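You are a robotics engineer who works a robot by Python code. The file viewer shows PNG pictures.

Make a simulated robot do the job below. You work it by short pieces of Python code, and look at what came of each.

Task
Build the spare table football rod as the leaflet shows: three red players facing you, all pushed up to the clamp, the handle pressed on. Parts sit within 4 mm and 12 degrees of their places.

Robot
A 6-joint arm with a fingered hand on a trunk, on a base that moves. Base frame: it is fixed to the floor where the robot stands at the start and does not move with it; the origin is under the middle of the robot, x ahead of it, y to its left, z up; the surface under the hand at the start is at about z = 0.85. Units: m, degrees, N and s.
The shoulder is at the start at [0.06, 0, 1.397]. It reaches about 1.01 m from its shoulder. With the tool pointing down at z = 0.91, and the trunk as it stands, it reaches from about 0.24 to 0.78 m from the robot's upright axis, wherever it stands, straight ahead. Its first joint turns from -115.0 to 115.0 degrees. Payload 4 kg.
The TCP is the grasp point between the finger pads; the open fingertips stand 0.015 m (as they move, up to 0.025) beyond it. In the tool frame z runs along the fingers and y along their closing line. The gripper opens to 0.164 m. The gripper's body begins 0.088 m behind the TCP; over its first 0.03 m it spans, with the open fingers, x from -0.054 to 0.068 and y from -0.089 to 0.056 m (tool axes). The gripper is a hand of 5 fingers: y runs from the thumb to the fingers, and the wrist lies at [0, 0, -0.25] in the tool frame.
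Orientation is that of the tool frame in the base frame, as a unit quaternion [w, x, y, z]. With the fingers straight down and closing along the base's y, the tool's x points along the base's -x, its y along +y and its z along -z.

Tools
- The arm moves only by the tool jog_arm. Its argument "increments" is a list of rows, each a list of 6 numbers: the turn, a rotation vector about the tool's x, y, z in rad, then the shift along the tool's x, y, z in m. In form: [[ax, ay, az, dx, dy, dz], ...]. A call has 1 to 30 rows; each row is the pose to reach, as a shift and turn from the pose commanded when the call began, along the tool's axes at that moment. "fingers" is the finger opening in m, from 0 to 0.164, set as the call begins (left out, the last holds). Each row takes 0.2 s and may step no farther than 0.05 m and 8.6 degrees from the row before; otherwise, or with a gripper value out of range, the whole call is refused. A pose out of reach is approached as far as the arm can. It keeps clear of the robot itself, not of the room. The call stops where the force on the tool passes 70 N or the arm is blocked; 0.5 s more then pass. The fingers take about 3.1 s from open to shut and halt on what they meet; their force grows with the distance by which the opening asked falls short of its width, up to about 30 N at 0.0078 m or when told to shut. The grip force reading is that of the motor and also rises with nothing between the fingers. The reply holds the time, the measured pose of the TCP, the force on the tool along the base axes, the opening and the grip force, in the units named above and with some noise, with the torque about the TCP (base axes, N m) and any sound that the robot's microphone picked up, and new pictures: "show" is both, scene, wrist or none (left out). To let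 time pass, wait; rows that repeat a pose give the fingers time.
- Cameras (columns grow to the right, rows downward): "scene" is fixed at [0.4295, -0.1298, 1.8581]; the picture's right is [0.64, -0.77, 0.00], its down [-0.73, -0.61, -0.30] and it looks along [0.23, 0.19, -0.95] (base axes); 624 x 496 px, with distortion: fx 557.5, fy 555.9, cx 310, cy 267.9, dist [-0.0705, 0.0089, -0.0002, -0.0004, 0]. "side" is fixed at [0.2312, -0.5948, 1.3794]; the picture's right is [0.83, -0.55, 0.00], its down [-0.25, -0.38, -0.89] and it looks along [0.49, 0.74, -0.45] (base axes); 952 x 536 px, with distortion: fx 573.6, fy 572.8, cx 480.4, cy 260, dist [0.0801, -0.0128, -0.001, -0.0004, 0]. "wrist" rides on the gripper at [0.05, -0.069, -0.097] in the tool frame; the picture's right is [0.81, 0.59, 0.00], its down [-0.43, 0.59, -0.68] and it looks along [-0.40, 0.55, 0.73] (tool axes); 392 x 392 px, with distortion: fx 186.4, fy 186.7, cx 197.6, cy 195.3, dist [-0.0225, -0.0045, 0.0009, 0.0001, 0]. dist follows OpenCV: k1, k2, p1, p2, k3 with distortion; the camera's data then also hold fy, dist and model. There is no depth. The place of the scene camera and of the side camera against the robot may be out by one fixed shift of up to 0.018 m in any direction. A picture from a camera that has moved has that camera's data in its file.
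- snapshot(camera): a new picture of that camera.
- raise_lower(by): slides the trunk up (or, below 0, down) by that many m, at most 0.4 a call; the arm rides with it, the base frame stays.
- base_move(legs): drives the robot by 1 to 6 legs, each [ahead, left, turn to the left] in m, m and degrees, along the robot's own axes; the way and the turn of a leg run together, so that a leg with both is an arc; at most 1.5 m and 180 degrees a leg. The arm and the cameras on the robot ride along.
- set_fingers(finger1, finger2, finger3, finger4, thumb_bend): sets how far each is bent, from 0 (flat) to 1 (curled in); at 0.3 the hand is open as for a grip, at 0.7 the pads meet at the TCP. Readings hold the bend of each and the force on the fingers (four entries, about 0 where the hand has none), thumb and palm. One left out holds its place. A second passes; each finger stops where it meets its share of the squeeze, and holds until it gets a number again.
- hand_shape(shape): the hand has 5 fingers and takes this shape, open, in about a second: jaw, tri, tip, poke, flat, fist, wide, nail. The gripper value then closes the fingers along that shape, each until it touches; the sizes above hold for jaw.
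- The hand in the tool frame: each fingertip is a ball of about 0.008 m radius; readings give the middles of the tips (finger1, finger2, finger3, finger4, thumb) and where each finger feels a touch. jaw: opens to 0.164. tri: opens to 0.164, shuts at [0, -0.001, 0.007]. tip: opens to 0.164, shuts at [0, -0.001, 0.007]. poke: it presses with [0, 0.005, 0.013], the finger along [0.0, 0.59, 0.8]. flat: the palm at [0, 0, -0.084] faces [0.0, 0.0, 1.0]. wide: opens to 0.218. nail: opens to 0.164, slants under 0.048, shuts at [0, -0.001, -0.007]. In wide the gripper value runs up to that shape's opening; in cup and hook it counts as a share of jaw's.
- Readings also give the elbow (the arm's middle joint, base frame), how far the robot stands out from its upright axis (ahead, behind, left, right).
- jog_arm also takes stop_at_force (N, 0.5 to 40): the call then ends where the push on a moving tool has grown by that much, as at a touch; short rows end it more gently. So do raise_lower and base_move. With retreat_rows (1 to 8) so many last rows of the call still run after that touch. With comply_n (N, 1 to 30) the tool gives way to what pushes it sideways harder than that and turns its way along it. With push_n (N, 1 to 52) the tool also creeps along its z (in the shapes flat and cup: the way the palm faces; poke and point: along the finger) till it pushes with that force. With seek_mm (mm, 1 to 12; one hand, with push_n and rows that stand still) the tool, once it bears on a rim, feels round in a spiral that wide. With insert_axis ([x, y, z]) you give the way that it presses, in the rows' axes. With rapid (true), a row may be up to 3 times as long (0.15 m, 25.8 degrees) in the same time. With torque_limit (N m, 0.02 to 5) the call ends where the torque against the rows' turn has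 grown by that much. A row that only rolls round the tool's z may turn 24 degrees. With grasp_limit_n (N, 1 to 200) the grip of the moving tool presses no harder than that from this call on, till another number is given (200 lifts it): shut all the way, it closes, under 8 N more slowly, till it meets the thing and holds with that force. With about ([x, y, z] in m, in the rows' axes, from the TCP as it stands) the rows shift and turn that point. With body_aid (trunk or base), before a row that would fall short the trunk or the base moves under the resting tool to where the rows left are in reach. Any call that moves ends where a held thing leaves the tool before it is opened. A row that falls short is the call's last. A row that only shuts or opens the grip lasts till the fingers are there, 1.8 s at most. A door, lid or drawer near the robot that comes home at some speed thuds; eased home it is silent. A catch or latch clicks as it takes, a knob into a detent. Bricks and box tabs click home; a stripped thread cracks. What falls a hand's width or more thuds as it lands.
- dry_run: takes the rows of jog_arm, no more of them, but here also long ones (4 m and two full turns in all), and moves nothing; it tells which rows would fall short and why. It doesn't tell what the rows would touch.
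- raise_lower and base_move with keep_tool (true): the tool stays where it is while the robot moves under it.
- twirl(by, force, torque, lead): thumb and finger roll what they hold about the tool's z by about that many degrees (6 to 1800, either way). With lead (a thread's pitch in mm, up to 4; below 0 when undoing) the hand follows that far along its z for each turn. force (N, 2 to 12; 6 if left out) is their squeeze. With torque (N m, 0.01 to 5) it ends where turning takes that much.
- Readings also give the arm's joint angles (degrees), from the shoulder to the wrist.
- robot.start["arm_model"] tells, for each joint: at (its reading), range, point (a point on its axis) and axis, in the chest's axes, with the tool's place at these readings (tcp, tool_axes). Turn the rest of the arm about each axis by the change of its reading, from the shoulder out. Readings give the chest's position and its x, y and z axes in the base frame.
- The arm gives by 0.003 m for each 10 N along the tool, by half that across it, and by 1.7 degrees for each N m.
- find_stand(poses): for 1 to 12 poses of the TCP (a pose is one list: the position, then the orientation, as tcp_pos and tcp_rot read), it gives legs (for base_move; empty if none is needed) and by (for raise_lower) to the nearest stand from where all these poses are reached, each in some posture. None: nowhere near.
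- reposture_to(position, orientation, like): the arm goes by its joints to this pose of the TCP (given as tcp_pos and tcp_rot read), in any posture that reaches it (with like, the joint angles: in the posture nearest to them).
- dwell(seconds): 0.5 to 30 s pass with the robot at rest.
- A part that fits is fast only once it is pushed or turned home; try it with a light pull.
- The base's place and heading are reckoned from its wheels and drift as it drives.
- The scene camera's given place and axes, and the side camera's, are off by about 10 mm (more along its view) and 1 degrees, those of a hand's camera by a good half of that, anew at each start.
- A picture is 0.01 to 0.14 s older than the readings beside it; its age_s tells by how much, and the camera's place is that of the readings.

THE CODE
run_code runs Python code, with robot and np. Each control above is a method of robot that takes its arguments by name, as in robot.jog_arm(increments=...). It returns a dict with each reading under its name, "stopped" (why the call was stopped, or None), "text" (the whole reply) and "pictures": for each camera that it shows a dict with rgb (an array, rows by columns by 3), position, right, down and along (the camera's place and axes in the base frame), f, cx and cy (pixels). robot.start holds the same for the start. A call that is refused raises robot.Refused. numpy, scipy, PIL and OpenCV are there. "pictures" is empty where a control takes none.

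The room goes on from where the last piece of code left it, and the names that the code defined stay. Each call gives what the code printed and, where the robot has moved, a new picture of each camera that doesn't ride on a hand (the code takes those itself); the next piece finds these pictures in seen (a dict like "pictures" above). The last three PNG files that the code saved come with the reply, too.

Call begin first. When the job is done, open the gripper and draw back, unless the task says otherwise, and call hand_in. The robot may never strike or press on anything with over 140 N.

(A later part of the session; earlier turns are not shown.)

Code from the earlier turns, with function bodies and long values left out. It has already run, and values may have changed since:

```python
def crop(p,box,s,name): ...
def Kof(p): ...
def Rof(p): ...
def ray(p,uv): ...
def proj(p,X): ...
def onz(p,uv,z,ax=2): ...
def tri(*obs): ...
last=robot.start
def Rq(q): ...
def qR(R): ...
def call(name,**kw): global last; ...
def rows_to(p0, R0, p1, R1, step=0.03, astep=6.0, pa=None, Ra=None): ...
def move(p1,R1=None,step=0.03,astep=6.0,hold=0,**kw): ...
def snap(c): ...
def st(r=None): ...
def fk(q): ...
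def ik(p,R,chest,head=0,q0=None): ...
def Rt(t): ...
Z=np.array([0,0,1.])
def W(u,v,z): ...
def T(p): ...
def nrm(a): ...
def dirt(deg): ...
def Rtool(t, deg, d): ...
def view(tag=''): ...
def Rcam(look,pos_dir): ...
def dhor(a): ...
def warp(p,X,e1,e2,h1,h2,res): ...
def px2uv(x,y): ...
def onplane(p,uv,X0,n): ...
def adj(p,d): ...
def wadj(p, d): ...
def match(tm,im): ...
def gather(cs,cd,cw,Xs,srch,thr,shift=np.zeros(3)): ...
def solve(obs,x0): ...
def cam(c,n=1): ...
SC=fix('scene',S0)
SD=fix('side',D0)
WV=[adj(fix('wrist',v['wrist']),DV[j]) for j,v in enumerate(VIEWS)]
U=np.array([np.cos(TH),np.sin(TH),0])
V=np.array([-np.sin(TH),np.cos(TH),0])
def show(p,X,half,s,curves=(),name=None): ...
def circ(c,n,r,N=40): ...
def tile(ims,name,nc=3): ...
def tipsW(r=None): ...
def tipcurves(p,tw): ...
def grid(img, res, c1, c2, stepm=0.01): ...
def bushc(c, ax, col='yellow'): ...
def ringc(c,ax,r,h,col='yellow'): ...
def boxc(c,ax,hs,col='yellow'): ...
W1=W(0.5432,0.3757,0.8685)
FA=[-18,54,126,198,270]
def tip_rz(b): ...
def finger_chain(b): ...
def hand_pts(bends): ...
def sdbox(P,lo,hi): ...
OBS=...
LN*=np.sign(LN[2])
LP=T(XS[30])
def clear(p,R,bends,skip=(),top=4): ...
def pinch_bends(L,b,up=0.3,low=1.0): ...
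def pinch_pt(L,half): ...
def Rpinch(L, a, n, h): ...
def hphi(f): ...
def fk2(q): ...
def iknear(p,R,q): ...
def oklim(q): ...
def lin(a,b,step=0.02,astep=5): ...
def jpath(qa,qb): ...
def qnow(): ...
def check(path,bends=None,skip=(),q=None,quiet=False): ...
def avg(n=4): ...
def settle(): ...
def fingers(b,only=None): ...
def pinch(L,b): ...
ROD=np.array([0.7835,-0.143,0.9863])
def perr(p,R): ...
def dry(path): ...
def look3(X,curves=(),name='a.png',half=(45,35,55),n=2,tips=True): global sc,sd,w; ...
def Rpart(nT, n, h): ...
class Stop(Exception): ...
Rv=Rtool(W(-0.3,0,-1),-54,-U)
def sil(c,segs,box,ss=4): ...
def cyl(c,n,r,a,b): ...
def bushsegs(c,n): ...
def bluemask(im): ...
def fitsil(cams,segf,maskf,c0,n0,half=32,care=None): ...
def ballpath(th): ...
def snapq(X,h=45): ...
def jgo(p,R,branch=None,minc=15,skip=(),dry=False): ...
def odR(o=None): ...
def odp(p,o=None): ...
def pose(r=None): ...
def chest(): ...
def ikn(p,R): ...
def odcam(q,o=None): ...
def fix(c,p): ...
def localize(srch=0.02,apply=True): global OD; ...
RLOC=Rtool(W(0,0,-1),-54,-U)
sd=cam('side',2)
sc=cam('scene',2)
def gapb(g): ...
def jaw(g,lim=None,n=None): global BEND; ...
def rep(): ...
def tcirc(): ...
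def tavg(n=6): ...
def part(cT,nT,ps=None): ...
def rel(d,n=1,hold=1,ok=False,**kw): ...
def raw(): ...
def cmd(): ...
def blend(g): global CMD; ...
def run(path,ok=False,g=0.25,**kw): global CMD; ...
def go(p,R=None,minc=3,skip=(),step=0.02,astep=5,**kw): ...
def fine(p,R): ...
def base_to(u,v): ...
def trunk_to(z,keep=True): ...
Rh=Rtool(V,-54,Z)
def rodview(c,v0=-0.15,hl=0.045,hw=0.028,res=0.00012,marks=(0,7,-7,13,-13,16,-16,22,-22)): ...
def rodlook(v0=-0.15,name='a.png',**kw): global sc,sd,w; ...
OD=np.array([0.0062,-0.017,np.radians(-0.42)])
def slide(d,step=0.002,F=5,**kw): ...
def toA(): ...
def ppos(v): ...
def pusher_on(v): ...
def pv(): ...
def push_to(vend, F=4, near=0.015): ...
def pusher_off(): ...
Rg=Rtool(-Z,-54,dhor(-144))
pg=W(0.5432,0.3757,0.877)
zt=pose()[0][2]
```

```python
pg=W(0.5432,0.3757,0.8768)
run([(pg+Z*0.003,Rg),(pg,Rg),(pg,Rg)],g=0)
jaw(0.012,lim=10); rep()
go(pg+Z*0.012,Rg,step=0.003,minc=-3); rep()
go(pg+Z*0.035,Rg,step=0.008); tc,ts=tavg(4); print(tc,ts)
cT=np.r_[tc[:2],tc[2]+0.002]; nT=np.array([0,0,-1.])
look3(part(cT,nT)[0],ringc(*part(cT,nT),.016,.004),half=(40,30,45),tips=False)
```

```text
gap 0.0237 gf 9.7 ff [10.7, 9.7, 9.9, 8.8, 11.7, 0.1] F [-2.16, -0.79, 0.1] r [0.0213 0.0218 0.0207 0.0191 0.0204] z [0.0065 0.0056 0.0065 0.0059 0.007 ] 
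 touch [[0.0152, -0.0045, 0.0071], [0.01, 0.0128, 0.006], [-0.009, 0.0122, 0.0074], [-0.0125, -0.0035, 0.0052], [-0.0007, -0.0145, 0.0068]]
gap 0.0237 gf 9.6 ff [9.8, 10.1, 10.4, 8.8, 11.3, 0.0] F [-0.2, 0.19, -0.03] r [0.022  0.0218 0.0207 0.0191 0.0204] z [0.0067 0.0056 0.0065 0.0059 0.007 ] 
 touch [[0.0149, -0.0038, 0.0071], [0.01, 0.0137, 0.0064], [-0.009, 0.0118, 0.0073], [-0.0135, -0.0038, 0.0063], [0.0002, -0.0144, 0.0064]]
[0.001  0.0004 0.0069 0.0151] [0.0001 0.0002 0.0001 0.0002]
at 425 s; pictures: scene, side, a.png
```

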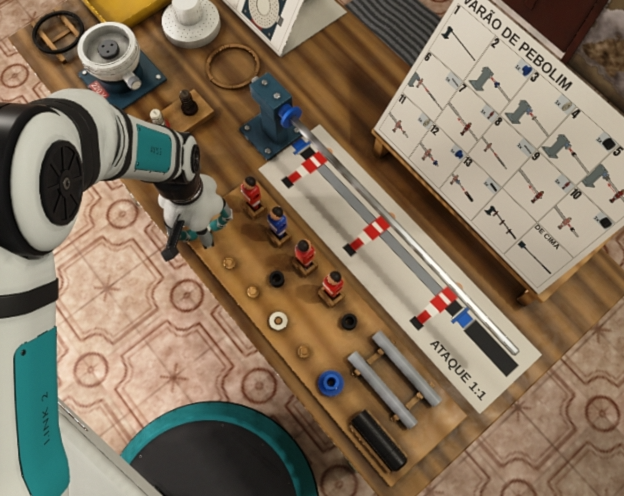

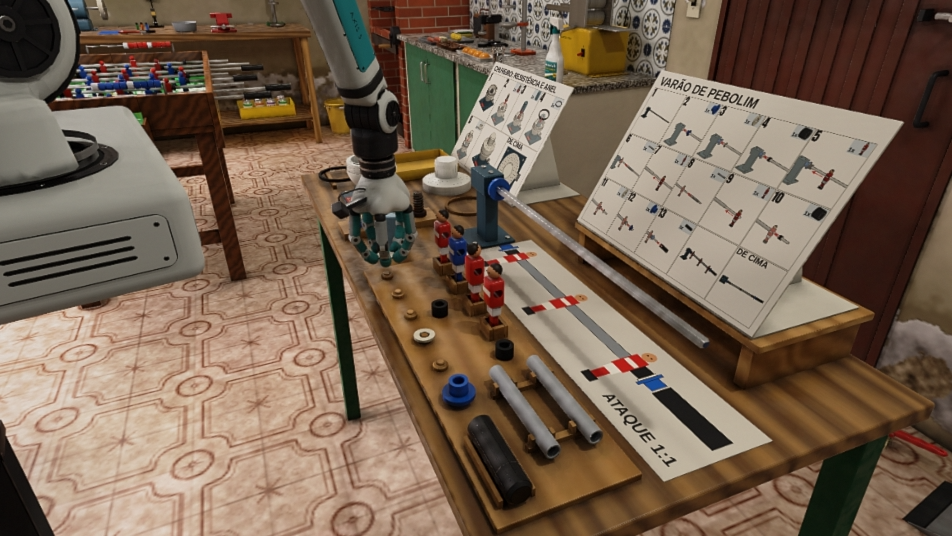

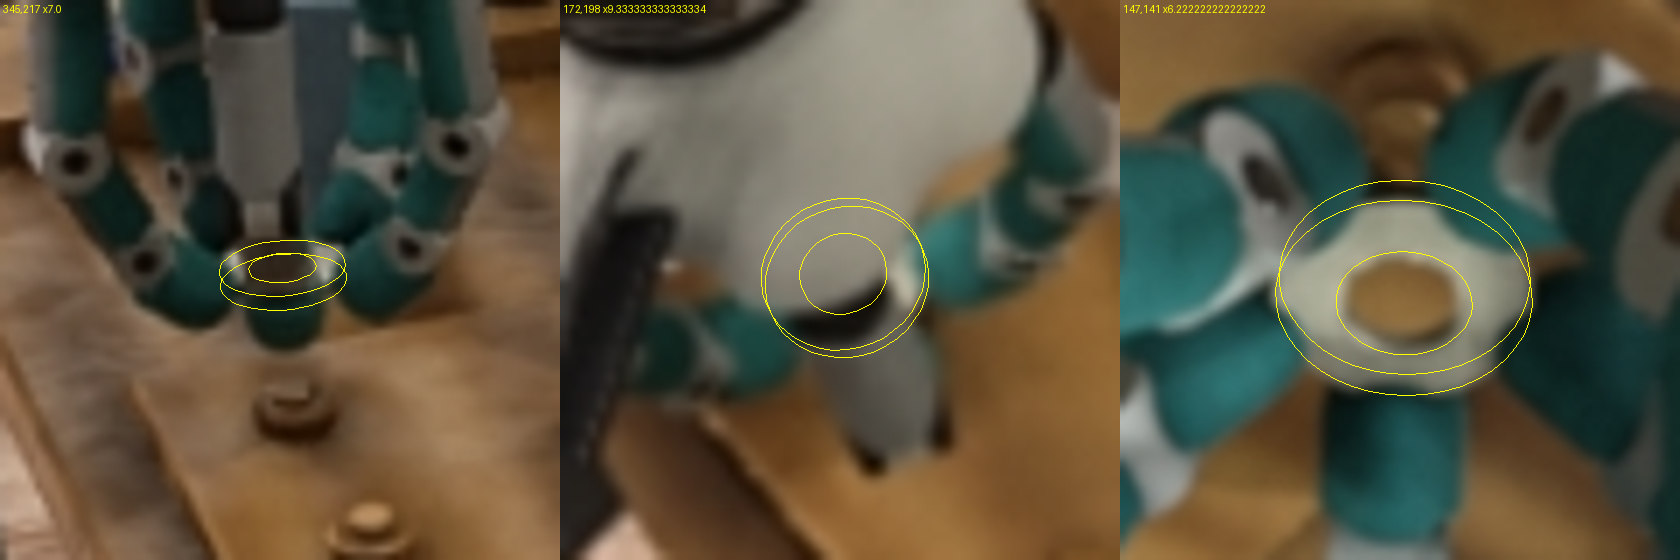

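```python
def held(n=3):
    if sum(f>1.0 for f in last['finger forces'][:5])<n: raise Stop('not held '+str(last['finger forces']))
def loc2(poses,first=0.03):
    global OD
    o=[]
    for k,(p,R) in enumerate(poses):
        jgo(p,R,0)
        if localize(first if k==0 else 0.008): o.append(OD.copy())
    OD=np.mean(o,0); print('OD',(OD[:2]*1000).round(1),np.degrees(OD[2]).round(2))
R45=Rtool(W(0,0.7,-0.7),-54,Z)
def toB():
    p,R=cmd(); go(p*[1,1,0]+Z*1.08,R,minc=-3,step=0.015); go(W(0.62,0.2,1.10),R); held()
    base_to(0.125,-0.665); held()
    trunk_to(1.16)
    loc2([(W(0.72,-0.24,1.05),R45),(W(0.76,-0.21,1.02),Rtool(W(0,0.85,-0.5),-54,Z))])
    jgo(W(ROD[0],-0.21,ROD[2]),Rh,0); held()
toB()
tc,ts=tavg(4); print(tc)
pt=W(*ROD)-V*0.008-Rh@(np.r_[tc[:2],tc[2]+0.002])-Z*0.0007
go(pt,Rh,step=0.01,skip=('rod',)); print(perr(pt,Rh)); rodlook()
```

```text
base [ 0.1275 -0.6445  0.    ] 2.0 tcp [ 0.6298 -0.4358  1.1001]
chest z 1.1614 tcp [ 0.6299 -0.4355  1.1001] [-12.1, 10.7, 0.0, 106.5, 0.0, 62.6, -49.2]
jgo 21 [-10.  33.  93.  58.  51.  38.] ((100, 'f1.2'), 'rod')
localize 7 pts, rms px 0.48 dx dy mm [  8.4 -32.4] yaw -1.02
jgo 3 [-9. 46. 85. 77. 56. 23.] ((51, 'f2.2'), 'rod')
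localize 6 pts, rms px 0.11 dx dy mm [  7.6 -31.3] yaw -1.11
OD [  8.  -31.8] -1.06
jgo 5 [ -5.  65.  75. 103.  79.   2.] ((35, 'f2.2'), 'rod')
[0.0012 0.0004 0.0068 0.0152]
(array([ 1.1, -1. , -0.2]), array([-0.07,  0.06,  0.02]))
at 453 s; pictures: scene, side, a.png
```

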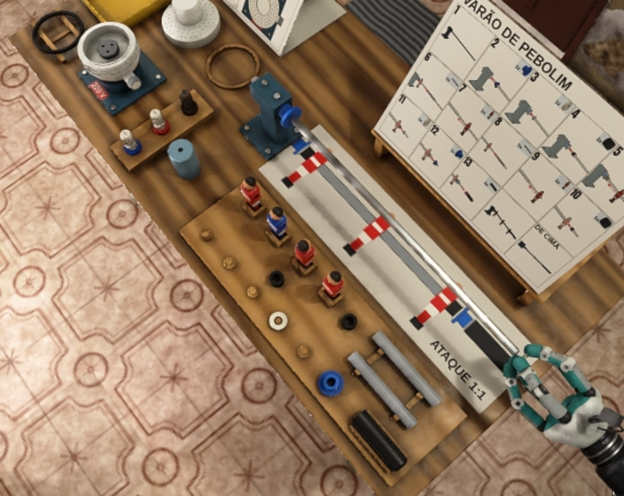

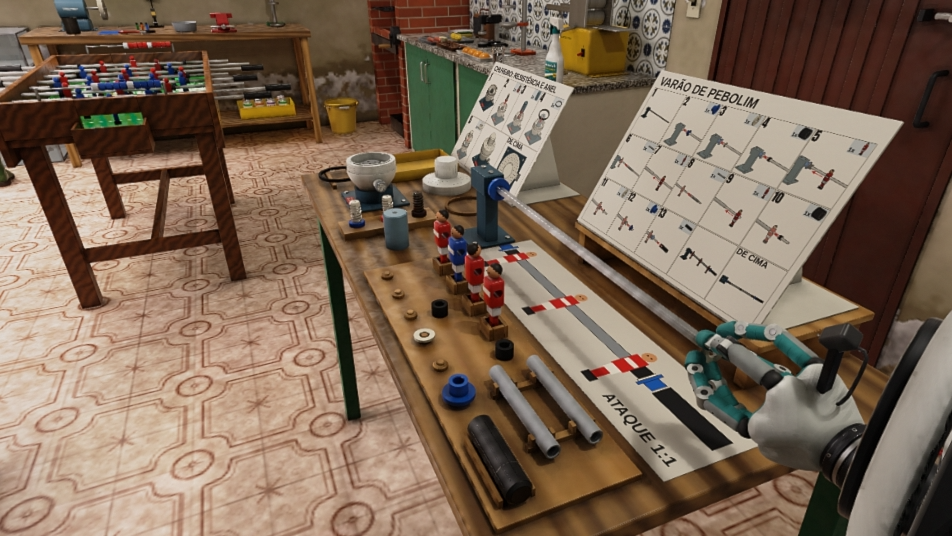

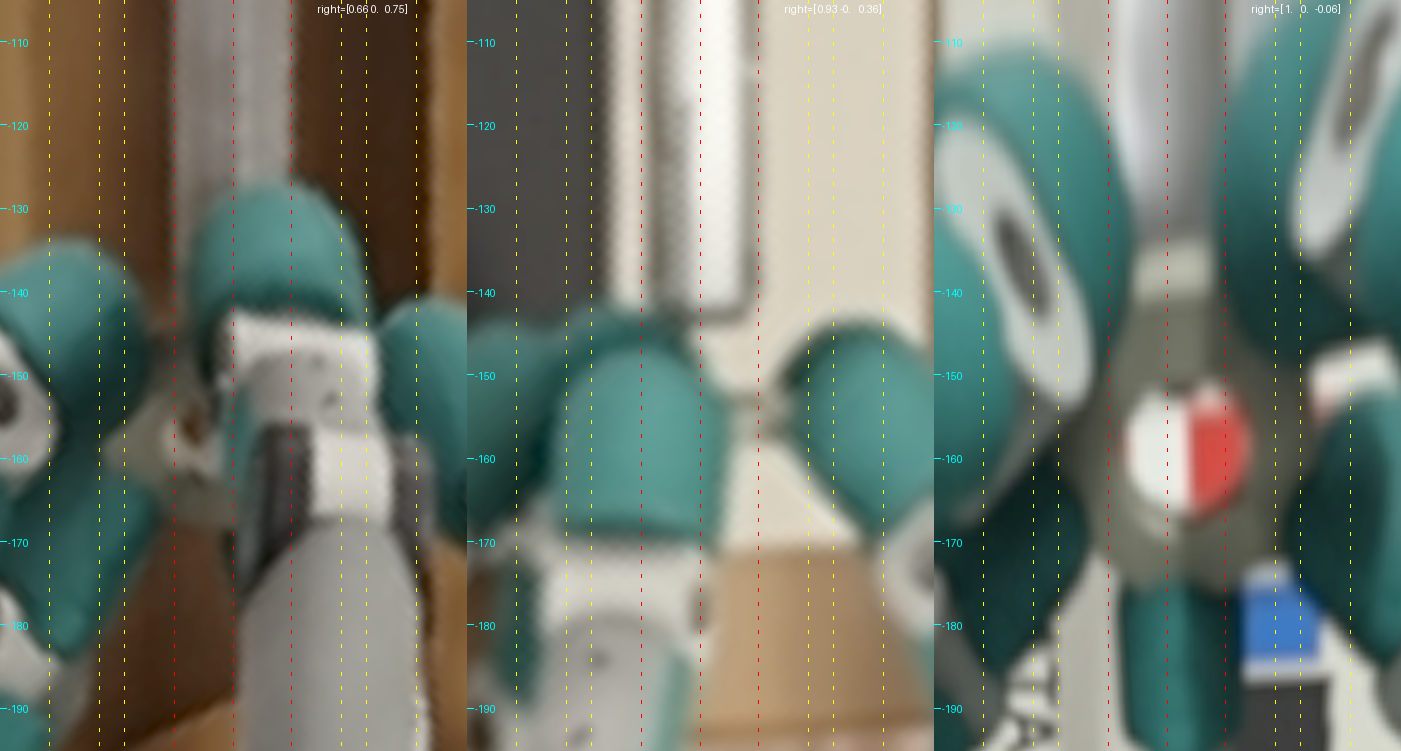

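```python
p,R=cmd(); run([(p-U*0.001,R)]*2,g=0)
r=slide(V*0.024,0.001,F=3)
if not r['stopped']: r=slide(V*0.04,0.004,F=4)
rodlook(-0.12)
```

```text
at [ 0.7817 -0.1372  0.9833] F [ 1.2 -0.7  0.3] ff [10.1, 9.6, 10.5, 9.0, 10.5, 0.0]
at [ 0.7829 -0.0976  0.9848] F [-0.2  0.3 -0.1] ff [7.8, 7.1, 8.2, 6.1, 7.7, 0.0]
at 462 s; pictures: scene, side, a.png
```

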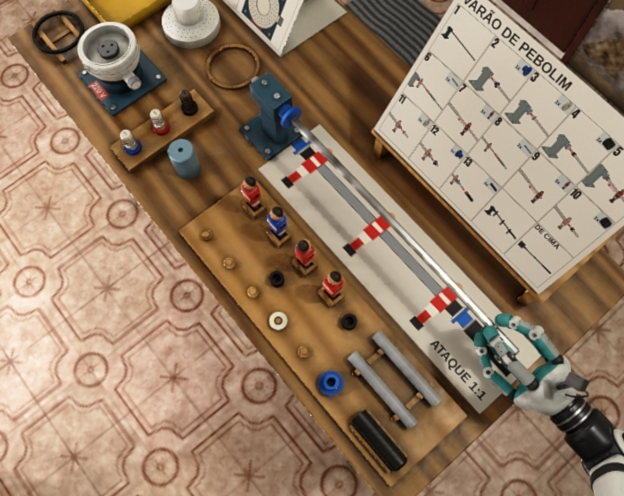

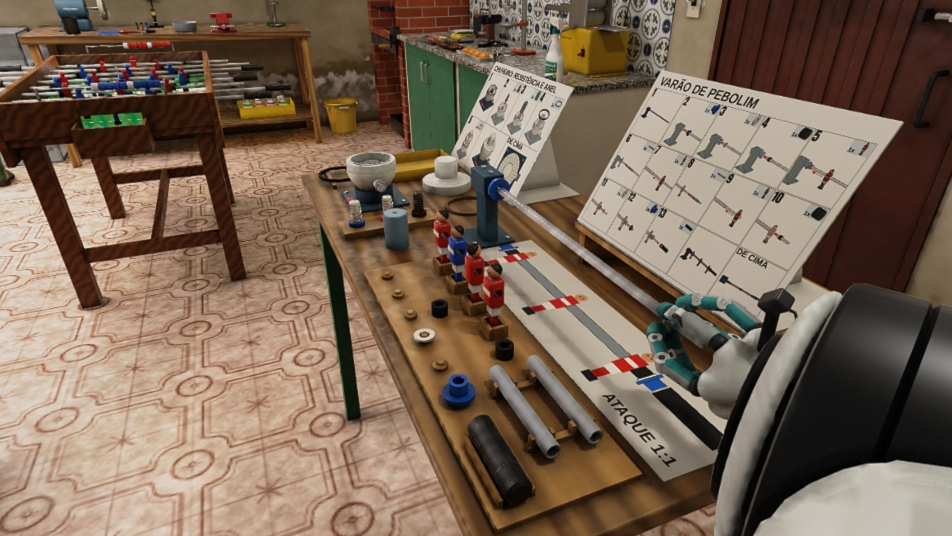

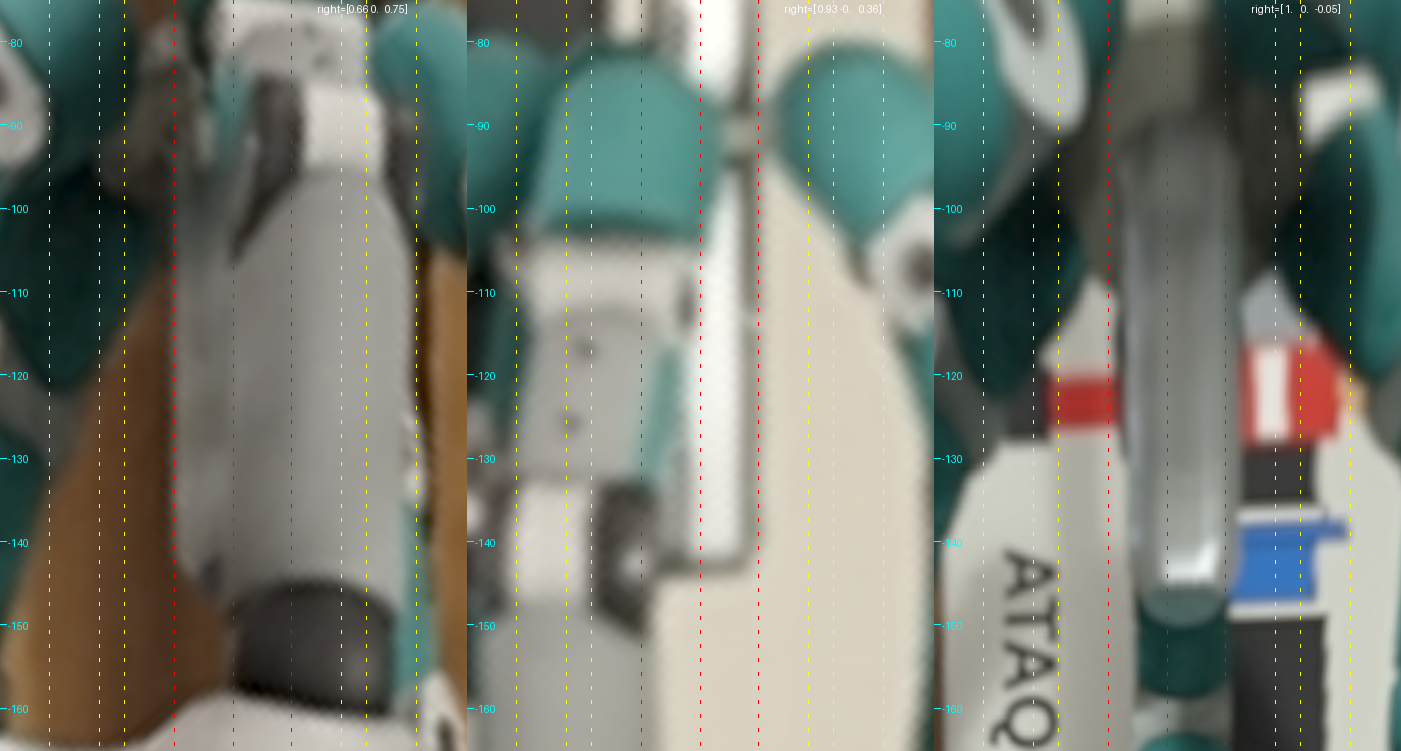

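```python
def release_B(g):
    jaw(g); p,R=cmd(); go(W(ROD[0],-0.2,ROD[2]),R,step=0.015,skip=('rod',))
def toA():
    jgo(W(0.70,-0.27,1.10),R45,0)
    jgo(W(0.66,-0.47,1.12),RLOC,0)
    trunk_to(1.33)
    base_to(0.12,0.0)
    loc2([(W(0.68,0.1,1.10),RLOC),(W(0.72,0.15,1.08),Rtool(W(-0.2,0,-1),-54,-U))],0.035)
release_B(0.055); toA()
pusher_on(-0.118)
push_to(0.403)
pusher_off()
call('hand_shape',shape='jaw'); jaw(0.046)
jgo(W(0.56,0.22,1.05),Rv,0); go(W(0.55,0.22,0.97),Rv)
K1=W(0.5903,0.222,0.8595)
look3(K1+Z*0.01,ringc(K1,Z,.013,.02),half=(30,25,30),tips=False)
tile([rodview(sc,0.41),rodview(sd,0.41)],'b.png')
```

```text
jgo 8 [-9. 26. 97. 55. 54. 42.] ((33, 'f2.2'), 'rod')
jgo 16 [ -8.  13. 101.   0.  66. -16.] ((163, 'f2.2'), 'rod')
chest z 1.3293 tcp [ 0.6609 -0.4695  1.1211] [-8.5, 25.7, 0.0, 109.2, -0.1, 45.1, -16.1]
base [ 0.1202 -0.0018  0.    ] 1.5 tcp [0.6549 0.1797 1.1187]
jgo 3 [  1.  29. 109.   0.  43. -26.] ((102, 'f1.2'), 'pD')
localize 12 pts, rms px 0.25 dx dy mm [ 14.1 -19.2] yaw -1.32
jgo 3 [ -1.  43.  89.   3.  60. -26.] ((69, 'f3.2'), 'rod')
localize 8 pts, rms px 0.12 dx dy mm [ 13.  -19.2] yaw -1.38
OD [ 13.6 -19.2] -1.35
jgo 29 [ 39.  46.  87.  39.  60. 106.] ((63, 'f2.2'), 'rod')
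tips [[-17.0, 1.2, -1.9], [16.2, 1.1, 5.4]] [0.0, 0.0, 0.0, 0.0, 0.0, 0.1]
v 0.0317 F [ 0.2 -0.3 -0.3] [0.0, 0.0, 0.0, 0.0, 0.0, 0.0]
v 0.1812 F [-0.2  0.3  0.1] [0.0, 0.0, 0.1, 0.0, 0.0, 0.1]
v 0.3334 F [-0.2 -0.1 -0. ] [0.1, 0.0, 0.0, 0.0, 0.0, 0.1]
v 0.3796 F [0. 0. 0.] [0.0, 0.0, 0.1, 0.0, 0.1, 0.0]
STOPPED jog_arm stopped in row 19: the force on the tool changed by as much as was asked; the commanded pose now lies on the row's line, as far along as the tool got
at [0.7827 0.3873 0.9895] F [ 0.  -3.4  0.2] ff [0.0, 0.1, 3.8, 0.0, 0.7, 0.0]
rear face at 0.4047
STOPPED jog_arm stopped in row 3: the held thing left the tool; the commanded pose is now the measured one
jgo 29 [-13.  33. 112.   9.  50. -19.] ((50, 'f3.2'), 'pC')
at 557 s; pictures: scene, side, a.png, b.png
```

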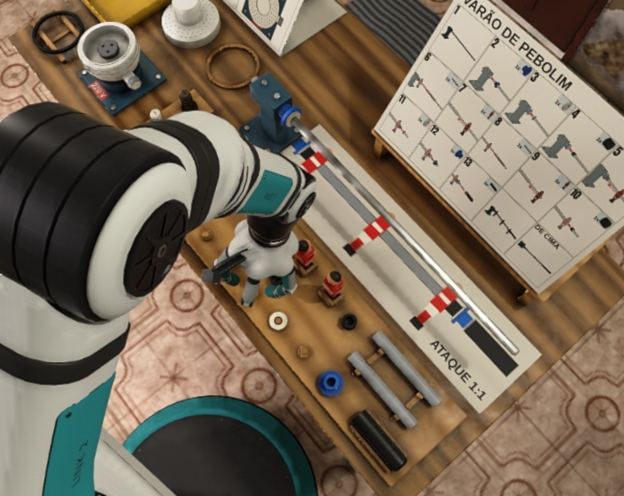

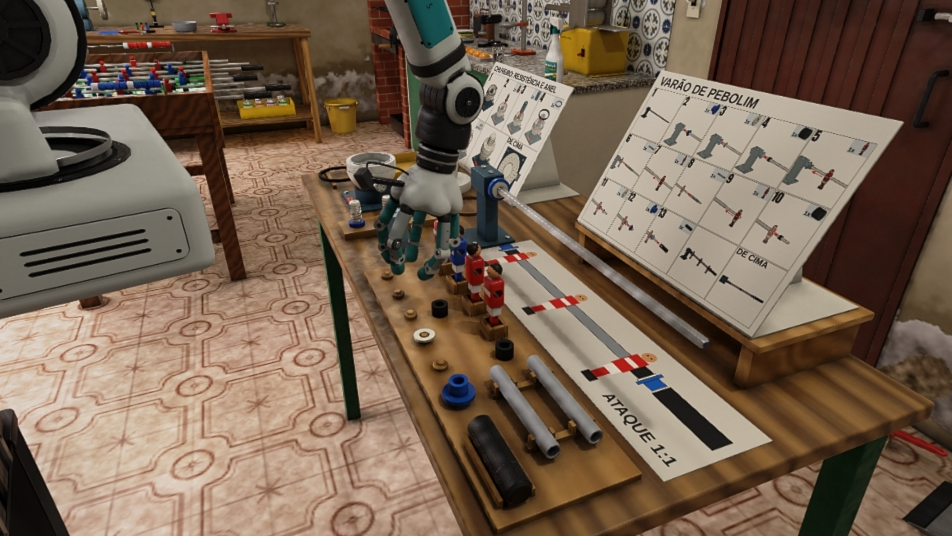

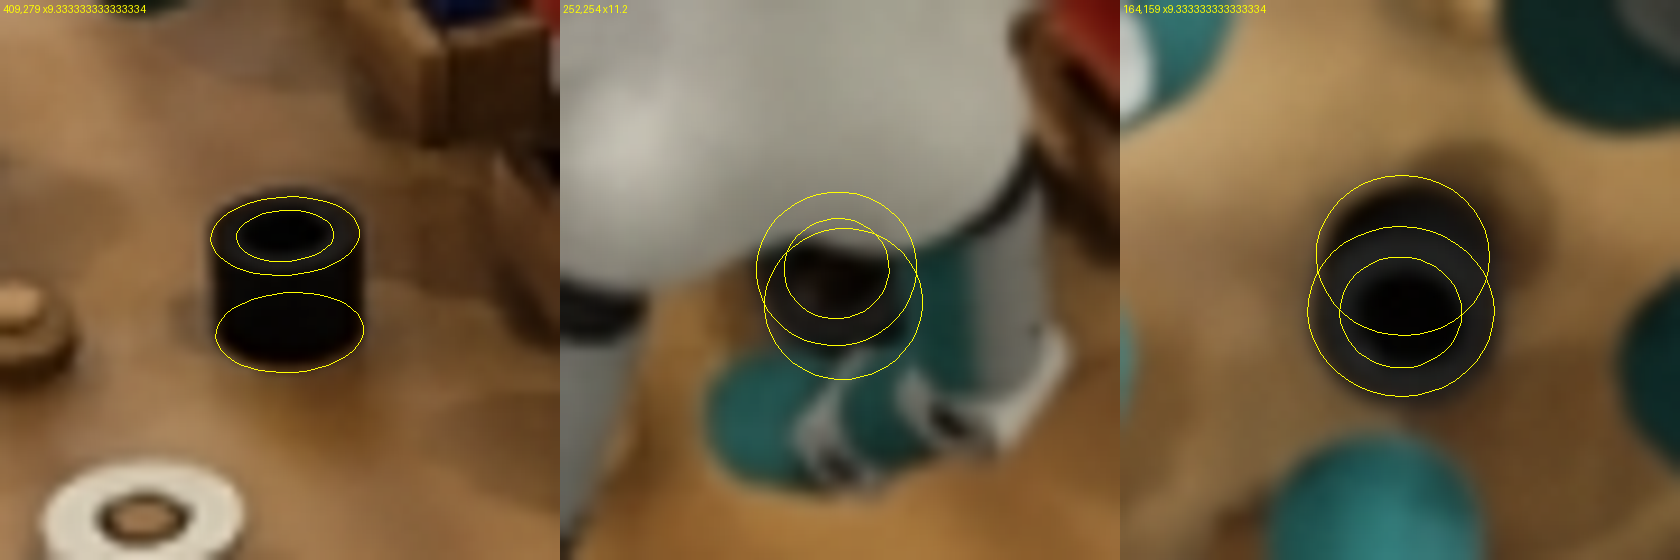

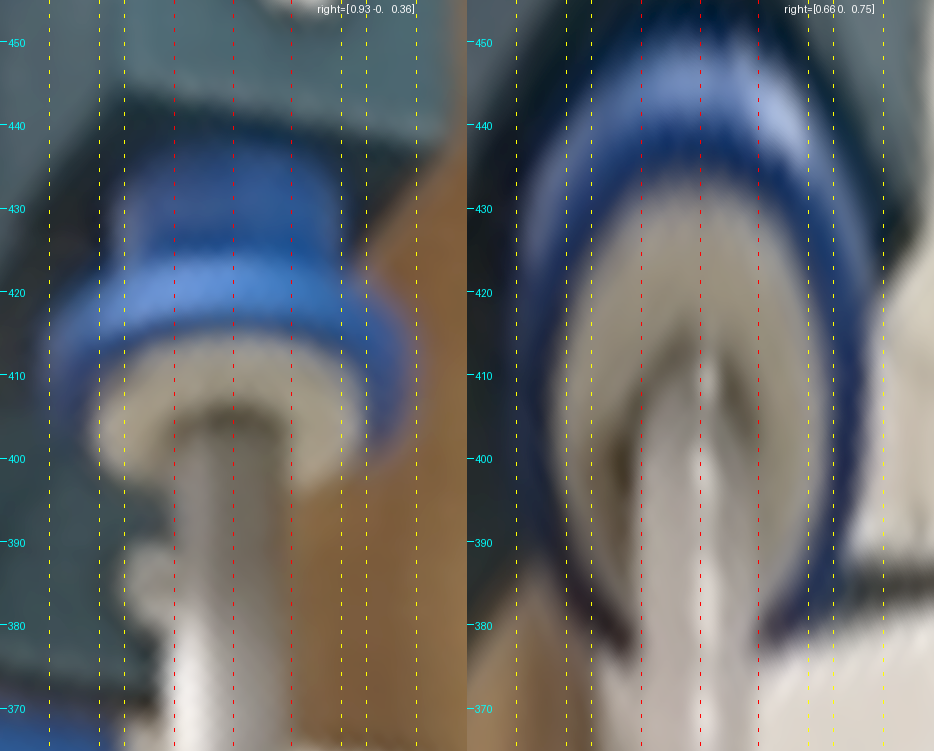

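```python
def playc(c,fw=-U,up=Z,col='yellow',th=0.0125):
    ax=np.array([fw,np.cross(up,fw),up])
    return boxc(c-up*0.003,ax,(th,0.014,0.023),col)+[(circ(c+ax[1]*s*0.014,ax[1],0.0075),'cyan') for s in(-1,1)]+[(circ(c+up*0.032,a,0.011),col) for a in ax]+boxc(c-up*0.072,ax,(0.008,0.012,0.007),col)
PL={k:W(0.652,v,0.939) for k,v in zip('ABCD',(0.3615,0.289,0.2165,0.144))}
ims=[]
for k in'ACD':
    cur=playc(PL[k]); ims+=[show(c,PL[k],h,190/h,cur) for c,h in((SD,38),(SC,24),(WV[3],30),(WV[14],30))]
tile(ims,'a.png',4)
```

```text
at 557 s; pictures: a.png
```

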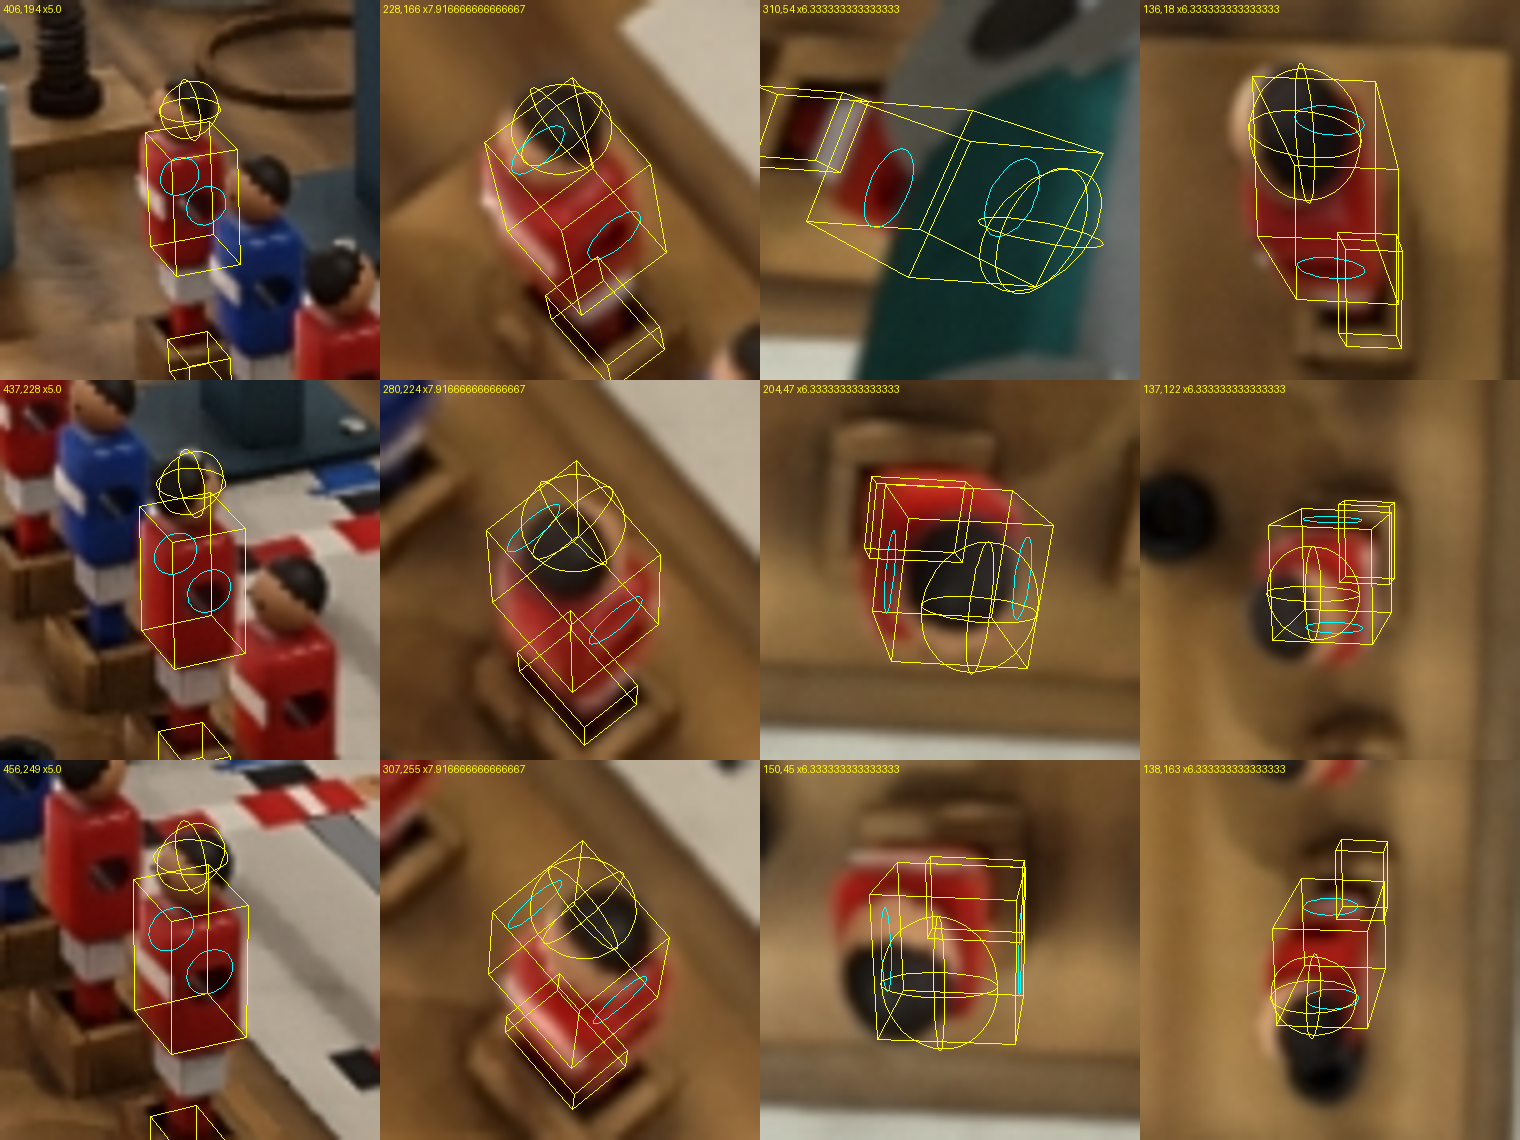

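```python
def redmask(im):
    f=im.astype(float)+6; return np.clip(((f[...,0]-f[...,1])/(f[...,0]+f[...,1])-0.30)/0.22,0,1)
def boxpts(c,ax,hs): return np.array([c+(np.array([a,b,d])*hs)@ax for a in(-1,1) for b in(-1,1) for d in(-1,1)])
def headfit(k,cams):
    # triangulate the dark hair blob
    ob=[]
    for c in cams:
        q=proj(c,PL[k]+Z*0.036)[0]; h=int(0.016*c['f']/np.linalg.norm(PL[k]-c['position']))+2; x0,y0=int(q[0])-h,int(q[1])-h
        im=c['rgb'][y0:y0+2*h+1,x0:x0+2*h+1].astype(float)+5; m=(abs(im[...,0]-im[...,1])/(im[...,0]+im[...,1])<0.1)&(im.max(2)<110)
        ys,xs=np.nonzero(m); ob.append((c,(xs.mean()+x0,ys.mean()+y0)))
    return tri(*ob)
PL={'A':W(0.649,0.3615,0.939),'B':W(0.649,0.287,0.939),'C':W(0.647,0.2125,0.939),'D':W(0.650,0.1375,0.939)}
for k in'ABCD':
    X,e=headfit(k,[SC,WV[14],WV[13],WV[8],WV[7]]); print(k,T(X),e)
ims=[]
for k in'ACD':
    cur=playc(PL[k]); ims+=[show(c,PL[k],h,190/h,cur) for c,h in((SD,38),(SC,24),(WV[13],30),(WV[14],30))]
tile(ims,'a.png',4)
for k,n_ in zip('ABCD',('pA','pBlue','pC','pD')):
    c=T(PL[k]); OBS[n_]=(c-[0.014,0.015,0.08],c+[0.014,0.015,0.021]); OBS[n_+'h']=(c-[0.011,0.011,0],c+[0.011,0.011,0.044]); OBS[n_+'s']=(c-[0.02,0.02,0.09],c+[0.02,0.02,-0.053])
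OBS['clamp']=((0.76,0.431,0.85),(0.806,0.49,1.012))
K1=W(0.5915,0.2235,0.8595)
for tl in(0,8,12):
    Rk=Rtool(-Z+U*np.tan(np.radians(tl)),-54,dhor(-144)); pk=K1+Z*0.012-Rk@[0,0,0.0065]; print(tl,ikn(pk,Rk),clear(pk,Rk,[gapb(0.042)]*5))
```

```text
A [0.6509 0.3583 0.9847] [0.0008, 0.0021, 0.0003, 0.0004, 0.0018]
B [0.6514 0.2856 0.9653] [0.0039, 0.0017, 0.0011, 0.0007, 0.0031]
C [0.6453 0.2115 0.9771] [0.0008, 0.0004, 0.0008, 0.0004, 0.0006]
D [0.6521 0.1353 0.9793] [0.0007, 0.0045, 0.0014, 0.0021, 0.0008]
0 [array([-15.,  54., 111.,   0.,  15., -46.]), array([ -15.,   54.,  111., -180.,  -15.,  134.])] [('pCs', (-12, 'f4.1')), ('pCh', (-10, 'body')), ('pC', (-8, 'f4.0')), ('tray', (3, 'f1.2'))]
8 [array([-17.,  52., 117., -43.,   6.,  -2.]), array([-17.,  52., 117., 137.,  -6., 178.])] [('pCs', (-8, 'f4.1')), ('pC', (-6, 'f4.1')), ('tray', (-1, 'f1.2')), ('pCh', (2, 'body'))]
12 [array([ -19.,   52.,  119., -104.,    6.,   61.]), array([ -19.,   52.,  119.,   76.,   -6., -119.])] [('pCs', (-6, 'f4.1')), ('pC', (-4, 'f4.1')), ('tray', (-3, 'f1.2')), ('pBlue', (4, 'f3.0'))]
at 557 s; pictures: a.png
```

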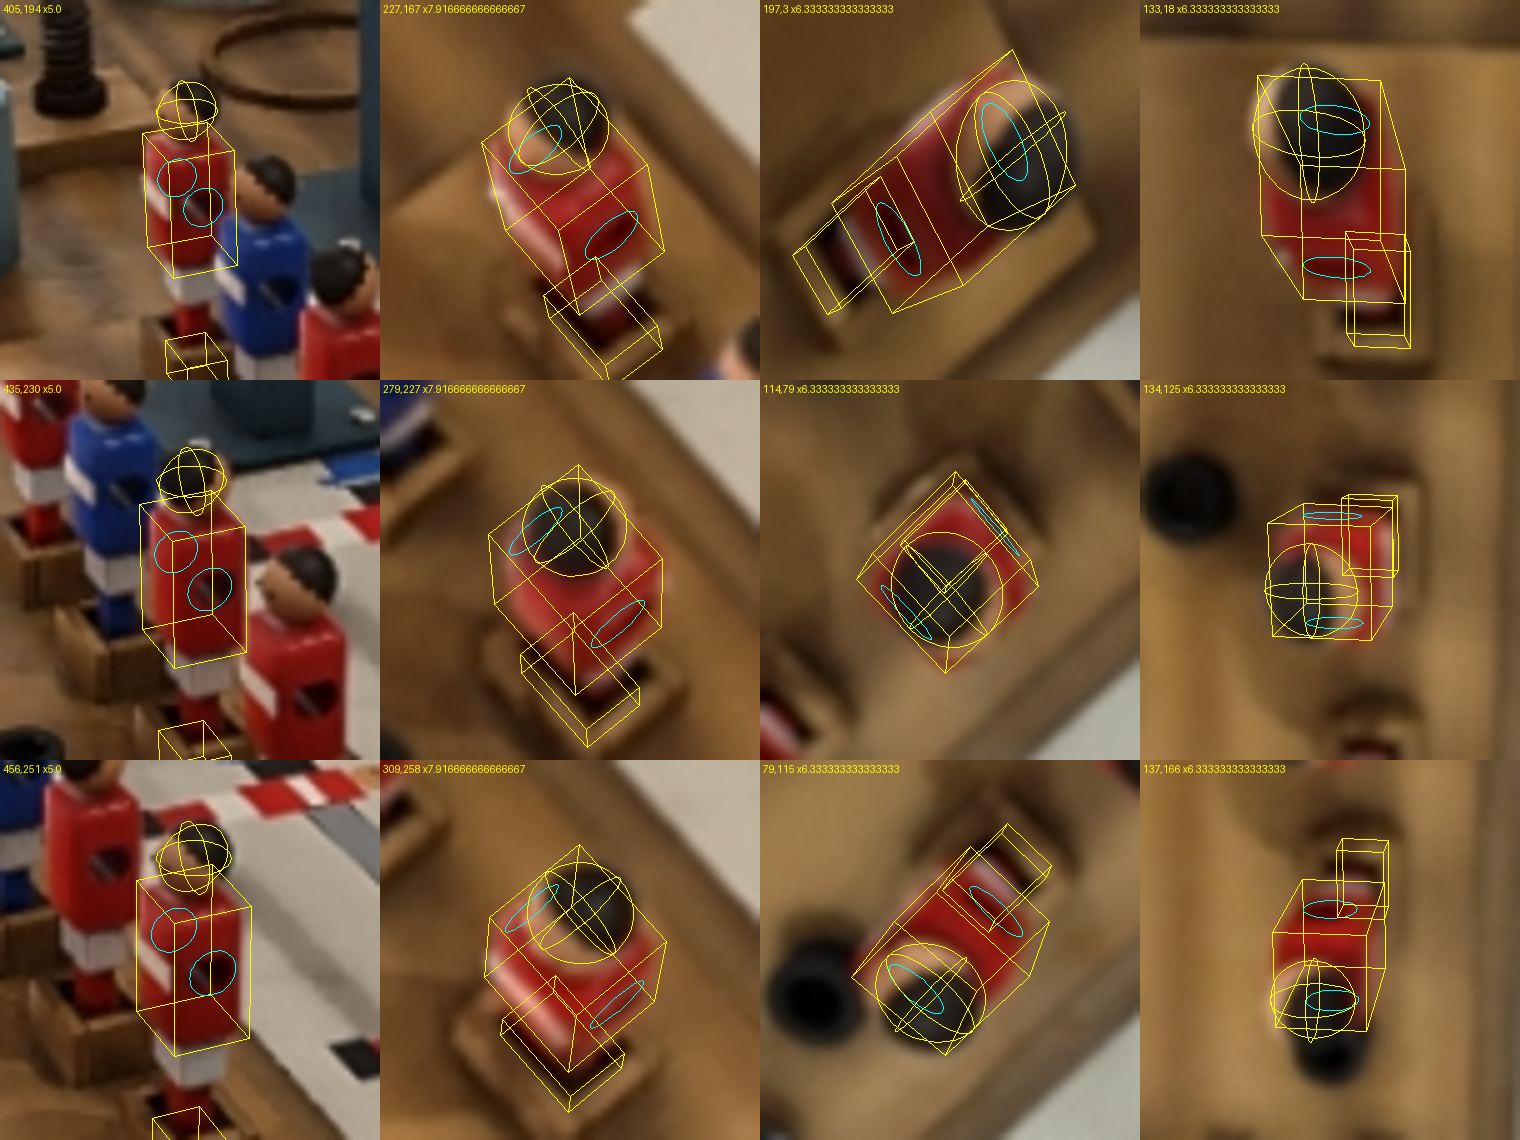

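```python
PL={'A':W(0.6485,0.3605,0.939),'B':W(0.6485,0.287,0.939),'C':W(0.648,0.2125,0.939),'D':W(0.649,0.1375,0.939)}
for k,n_ in zip('ABCD',('pA','pBlue','pC','pD')):
    c=T(PL[k]); OBS[n_]=(c-[0.0125,0.014,0.08],c+[0.0125,0.014,0.020]); OBS[n_+'h']=(c-[0.010,0.010,0],c+[0.010,0.010,0.044]); OBS[n_+'s']=(c-[0.018,0.02,0.09],c+[0.018,0.02,-0.056])
for i,v in enumerate((0.3757,0.3035,0.2312,0.1589,0.0866,0.0142)): OBS[f'peg{i}']=((0.534,v-0.009,0.85),(0.552,v+0.009,0.870))
OBS['wash2']=((0.528,0.144,0.85),(0.558,0.174,0.873)); OBS['bush2']=((0.523,-0.006,0.85),(0.563,0.034,0.893))
_hp=hand_pts;_hc={}
def hand_pts(b):
    k=tuple(np.round(b,3))
    if k not in _hc: _hc[k]=_hp(b)
    return _hc[k]
def search(K,tilts=(0,6,10,14),g=0.040,h=0.0135):
    out=[]
    for tl in tilts:
        best=(-99,)
        for ta in([0] if tl==0 else range(0,360,20)):
            for yaw in range(-180,-108,4):
                Rk=Rtool(-Z+dhor(ta)*np.tan(np.radians(tl)),-54,dhor(yaw)); pk=K+Z*h-Rk@[0,0,0.0065]; c=clear(pk,Rk,[gapb(g)]*5,skip=('tray',),top=2)
                if c[0][1][0]>best[0]: best=(c[0][1][0],tl,ta,yaw,c)
        print(best)
search(K1)
for uv in[(0.575,0.195),(0.575,0.267),(0.565,0.267),(0.58,0.25)]: print(uv); search(W(*uv,0.8595),(0,))
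K2=W(0.6387,0.0785,0.8595); print('K2'); search(K2)
tile([show(c,K2+Z*.01,30,8,ringc(K2,Z,.013,.02)+boxc(W(0.649,0.1375,0.871),np.array([U,V,Z]),(.018,.02,.012))) for c in(SD,SC,WV[15])],'a.png')
```

```text
(-9, 0, 0, -164, [('pCh', (-9, 'body')), ('pCs', (-8, 'f3.1'))])
(-2, 6, 20, -156, [('pCs', (-2, 'f3.2')), ('peg2', (-2, 'f1.2'))])
(-1, 10, 280, -156, [('pCh', (-1, 'body')), ('pCs', (-1, 'f3.2'))])
(-2, 14, 280, -156, [('peg2', (-2, 'f1.2')), ('pC', (-1, 'f4.0'))])
(0.575, 0.195)
(1, 0, 0, -136, [('peg2', (1, 'f2.2')), ('wash2', (2, 'f5.2'))])
(0.575, 0.267)
(3, 0, 0, -144, [('pBlue', (3, 'f3.0')), ('pC', (4, 'f4.0'))])
(0.565, 0.267)
(1, 0, 0, -180, [('peg1', (1, 'f1.2')), ('peg2', (1, 'f5.2'))])
(0.58, 0.25)
(0, 0, 0, -168, [('pBlue', (0, 'f3.0')), ('pBlues', (0, 'f3.1'))])
K2
(-7, 0, 0, -132, [('pDh', (-7, 'body')), ('pDs', (-5, 'f3.1'))])
(-3, 6, 40, -128, [('pD', (-3, 'f3.0')), ('pDs', (-3, 'f3.1'))])
(-1, 10, 80, -128, [('tube1', (-1, 'f5.1')), ('pDs', (0, 'f3.1'))])
(1, 14, 80, -124, [('pD', (1, 'f3.1')), ('tube1', (2, 'f5.1'))])
at 557 s; pictures: a.png
```

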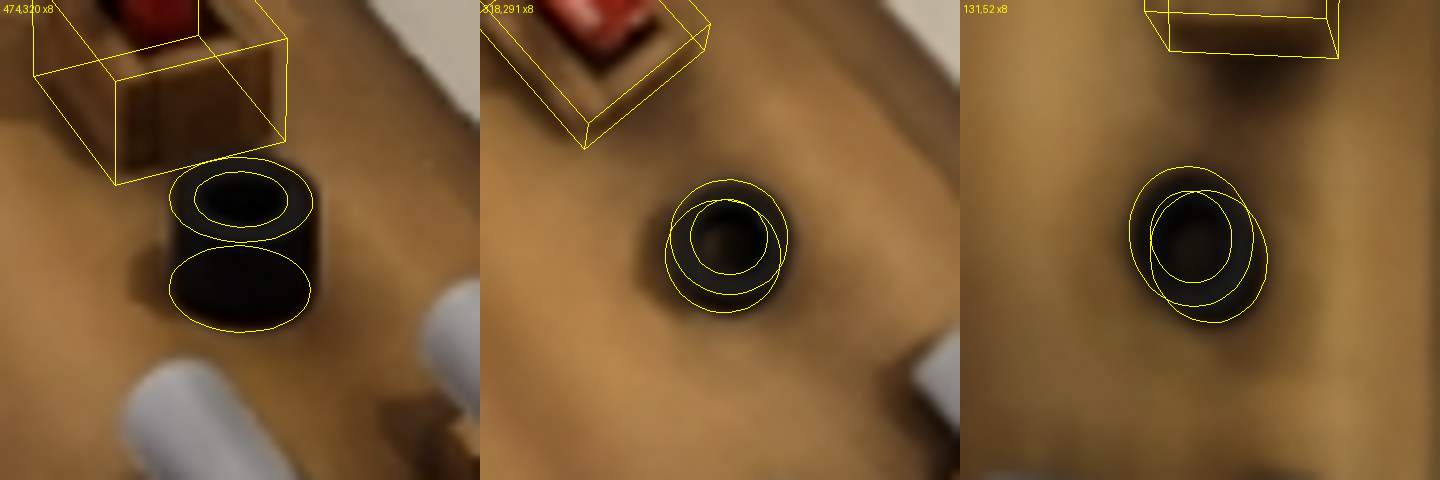

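```python
def _hp(bends):
    o=[];nm=[]
    for i,b in enumerate(bends):
        c=finger_chain(b)
        if 0.5<b<0.72: c=c-np.array([[0,0],[0.004,0],[0.003,0],[-0.001,0]])
        for s_ in range(3):
            for t in np.linspace(0,1,6):
                rz=c[s_]*(1-t)+c[s_+1]*t; o.append(np.r_[dirt(FA[i])[:2]*rz[0],rz[1],0.0108 if s_<2 else 0.0095]); nm.append(f'f{i+1}.{s_}')
    for z,r_ in[(-0.096,0.044),(-0.12,0.044),(-0.15,0.032),(-0.18,0.035),(-0.22,0.045),(-0.25,0.05),(-0.28,0.045)]:
        for a in range(-18,342,18): o.append(np.r_[dirt(a)[:2]*(r_-(0.005*(1-np.cos(np.radians(5*(a+18))))/2 if z>-0.13 else 0)),z,0.012]); nm.append('body')
    for k in(0,0.5,1): o.append(np.r_[np.array([0.058,-0.078,-0.108])*(1-k)+k*np.array([0.04,-0.055,-0.13]),0.02]); nm.append('cam')
    return np.array(o),nm
_hc.clear()
def search(K,tilts,g=0.038,h=0.0125):
    for tl in tilts:
        best=(-99,)
        for ta in([0] if tl==0 else range(-90,61,15)):
            for yaw in range(-180,-108,4):
                Rk=Rtool(-Z+dhor(ta)*np.tan(np.radians(tl)),-54,dhor(yaw)); pk=K+Z*h-Rk@[0,0,0.0065]
                c=min((clear(pk-Rk[:,2]*s,Rk,[gapb(g)]*5,skip=('tray',),top=3) for s in(0,0.02,0.05)),key=lambda c:c[0][1][0])
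                if c[0][1][0]>best[0]: best=(c[0][1][0],tl,ta,yaw,c)
        print(best)
search(K1,(0,5,8,11))
```

```text
(-4, 0, 0, -152, [('pCh', (-4, 'body')), ('pCs', (-1, 'f4.1')), ('peg2', (1, 'f1.2'))])
(-1, 5, -75, -152, [('pCh', (-1, 'body')), ('pC', (0, 'f4.0')), ('pCs', (0, 'f4.1'))])
(-1, 8, 60, -152, [('peg2', (-1, 'f1.2')), ('pCs', (0, 'f4.1')), ('pCh', (1, 'body'))])
(-1, 11, 60, -152, [('peg2', (-1, 'f1.2')), ('pC', (0, 'f3.0')), ('pCs', (0, 'f4.1'))])
at 557 s; pictures: none, as the robot has not moved
```

```python
CYL={f'peg{i}':(0.543,v,0.0105,0.8685) for i,v in enumerate((0.3757,0.3035,0.2312,0.1589,0.0866,0.0142))}
CYL.update({f'pin{i}':(0.543,v,0.006,0.8725) for i,v in enumerate((0.3757,0.3035,0.2312,0.1589,0.0866,0.0142))})
CYL.update(wash2=(0.5427,0.1589,0.016,0.8725),bush2=(0.5428,0.0142,0.022,0.8745),bush2n=(0.5428,0.0142,0.013,0.8925),K2=(0.639,0.0787,0.013,0.88))
SPH={n_+'h':(T(PL[k])+[0,0,0.032],0.012) for k,n_ in zip('ABCD',('pA','pBlue','pC','pD'))}
for k in list(CYL)+list(SPH): OBS.pop(k,None)
def clear(p,R,bends,skip=(),top=4):
    h,nm=hand_pts(bends); P=T(p+h[:,:3]@R.T); o={}
    D={k:sdbox(P,*b) for k,b in OBS.items()}
    for k,(u,v,r_,z) in CYL.items():
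        a=np.hypot(P[:,0]-u,P[:,1]-v)-r_; b=P[:,2]-z; D[k]=np.hypot(np.maximum(a,0),np.maximum(b,0))+np.minimum(np.maximum(a,b),0)
    for k,(c,r_) in SPH.items(): D[k]=np.linalg.norm(P-c,axis=1)-r_
    D['rod']=np.sqrt((P[:,0]-ROD[0])**2+(P[:,2]-ROD[2])**2+np.maximum(ROD[1]-P[:,1],0)**2)-0.007
    D['leaf']=np.sqrt(np.maximum((P-LP)@LN,0)**2+np.maximum(np.maximum(-0.115-P[:,1],P[:,1]-0.33),0)**2+np.maximum(np.maximum(P[:,2]-1.23,0.93-P[:,2]),0)**2)
    for k,d in D.items():
        if k in skip: continue
        d=d-h[:,3]; i=d.argmin(); o[k]=(round(float(d[i])*1000,1),nm[i])
    return sorted(o.items(),key=lambda x:x[1][0])[:top]
def search(K,tilts,g=0.037,h=0.0145):
    for tl in tilts:
        best=(-99,)
        for ta in([0] if tl==0 else range(-60,61,15)):
            for yaw in range(-168,-136,3):
                Rk=Rtool(-Z+dhor(ta)*np.tan(np.radians(tl)),-54,dhor(yaw)); pk=K+Z*h-Rk@[0,0,0.0065]
                c=min((clear(pk+d,Rk,[gapb(g)]*5,skip=('tray',),top=4) for d in(0*Z,Z*0.01,Z*0.03-U*0.008,Z*0.06-U*0.016)),key=lambda c:c[0][1][0])
                if c[0][1][0]>best[0]: best=(c[0][1][0],tl,ta,yaw,c)
        print(best)
search(K1,(5,8,11))
```

```text
(0.5, 5, 30, -153, [('pin2', (0.5, 'f1.1')), ('pCs', (0.6, 'f3.1')), ('peg2', (0.8, 'f1.2')), ('pCh', (3.0, 'body'))])
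(0.4, 8, 60, -153, [('pCs', (0.4, 'f3.1')), ('pCh', (0.6, 'body')), ('pC', (0.9, 'f3.0')), ('pin2', (1.2, 'f1.1'))])
(-0.4, 11, 60, -150, [('pCs', (-0.4, 'f4.1')), ('pin2', (0.2, 'f1.1')), ('peg2', (0.6, 'f1.2')), ('pC', (2.0, 'f3.0'))])
at 557 s; pictures: none, as the robot has not moved
```

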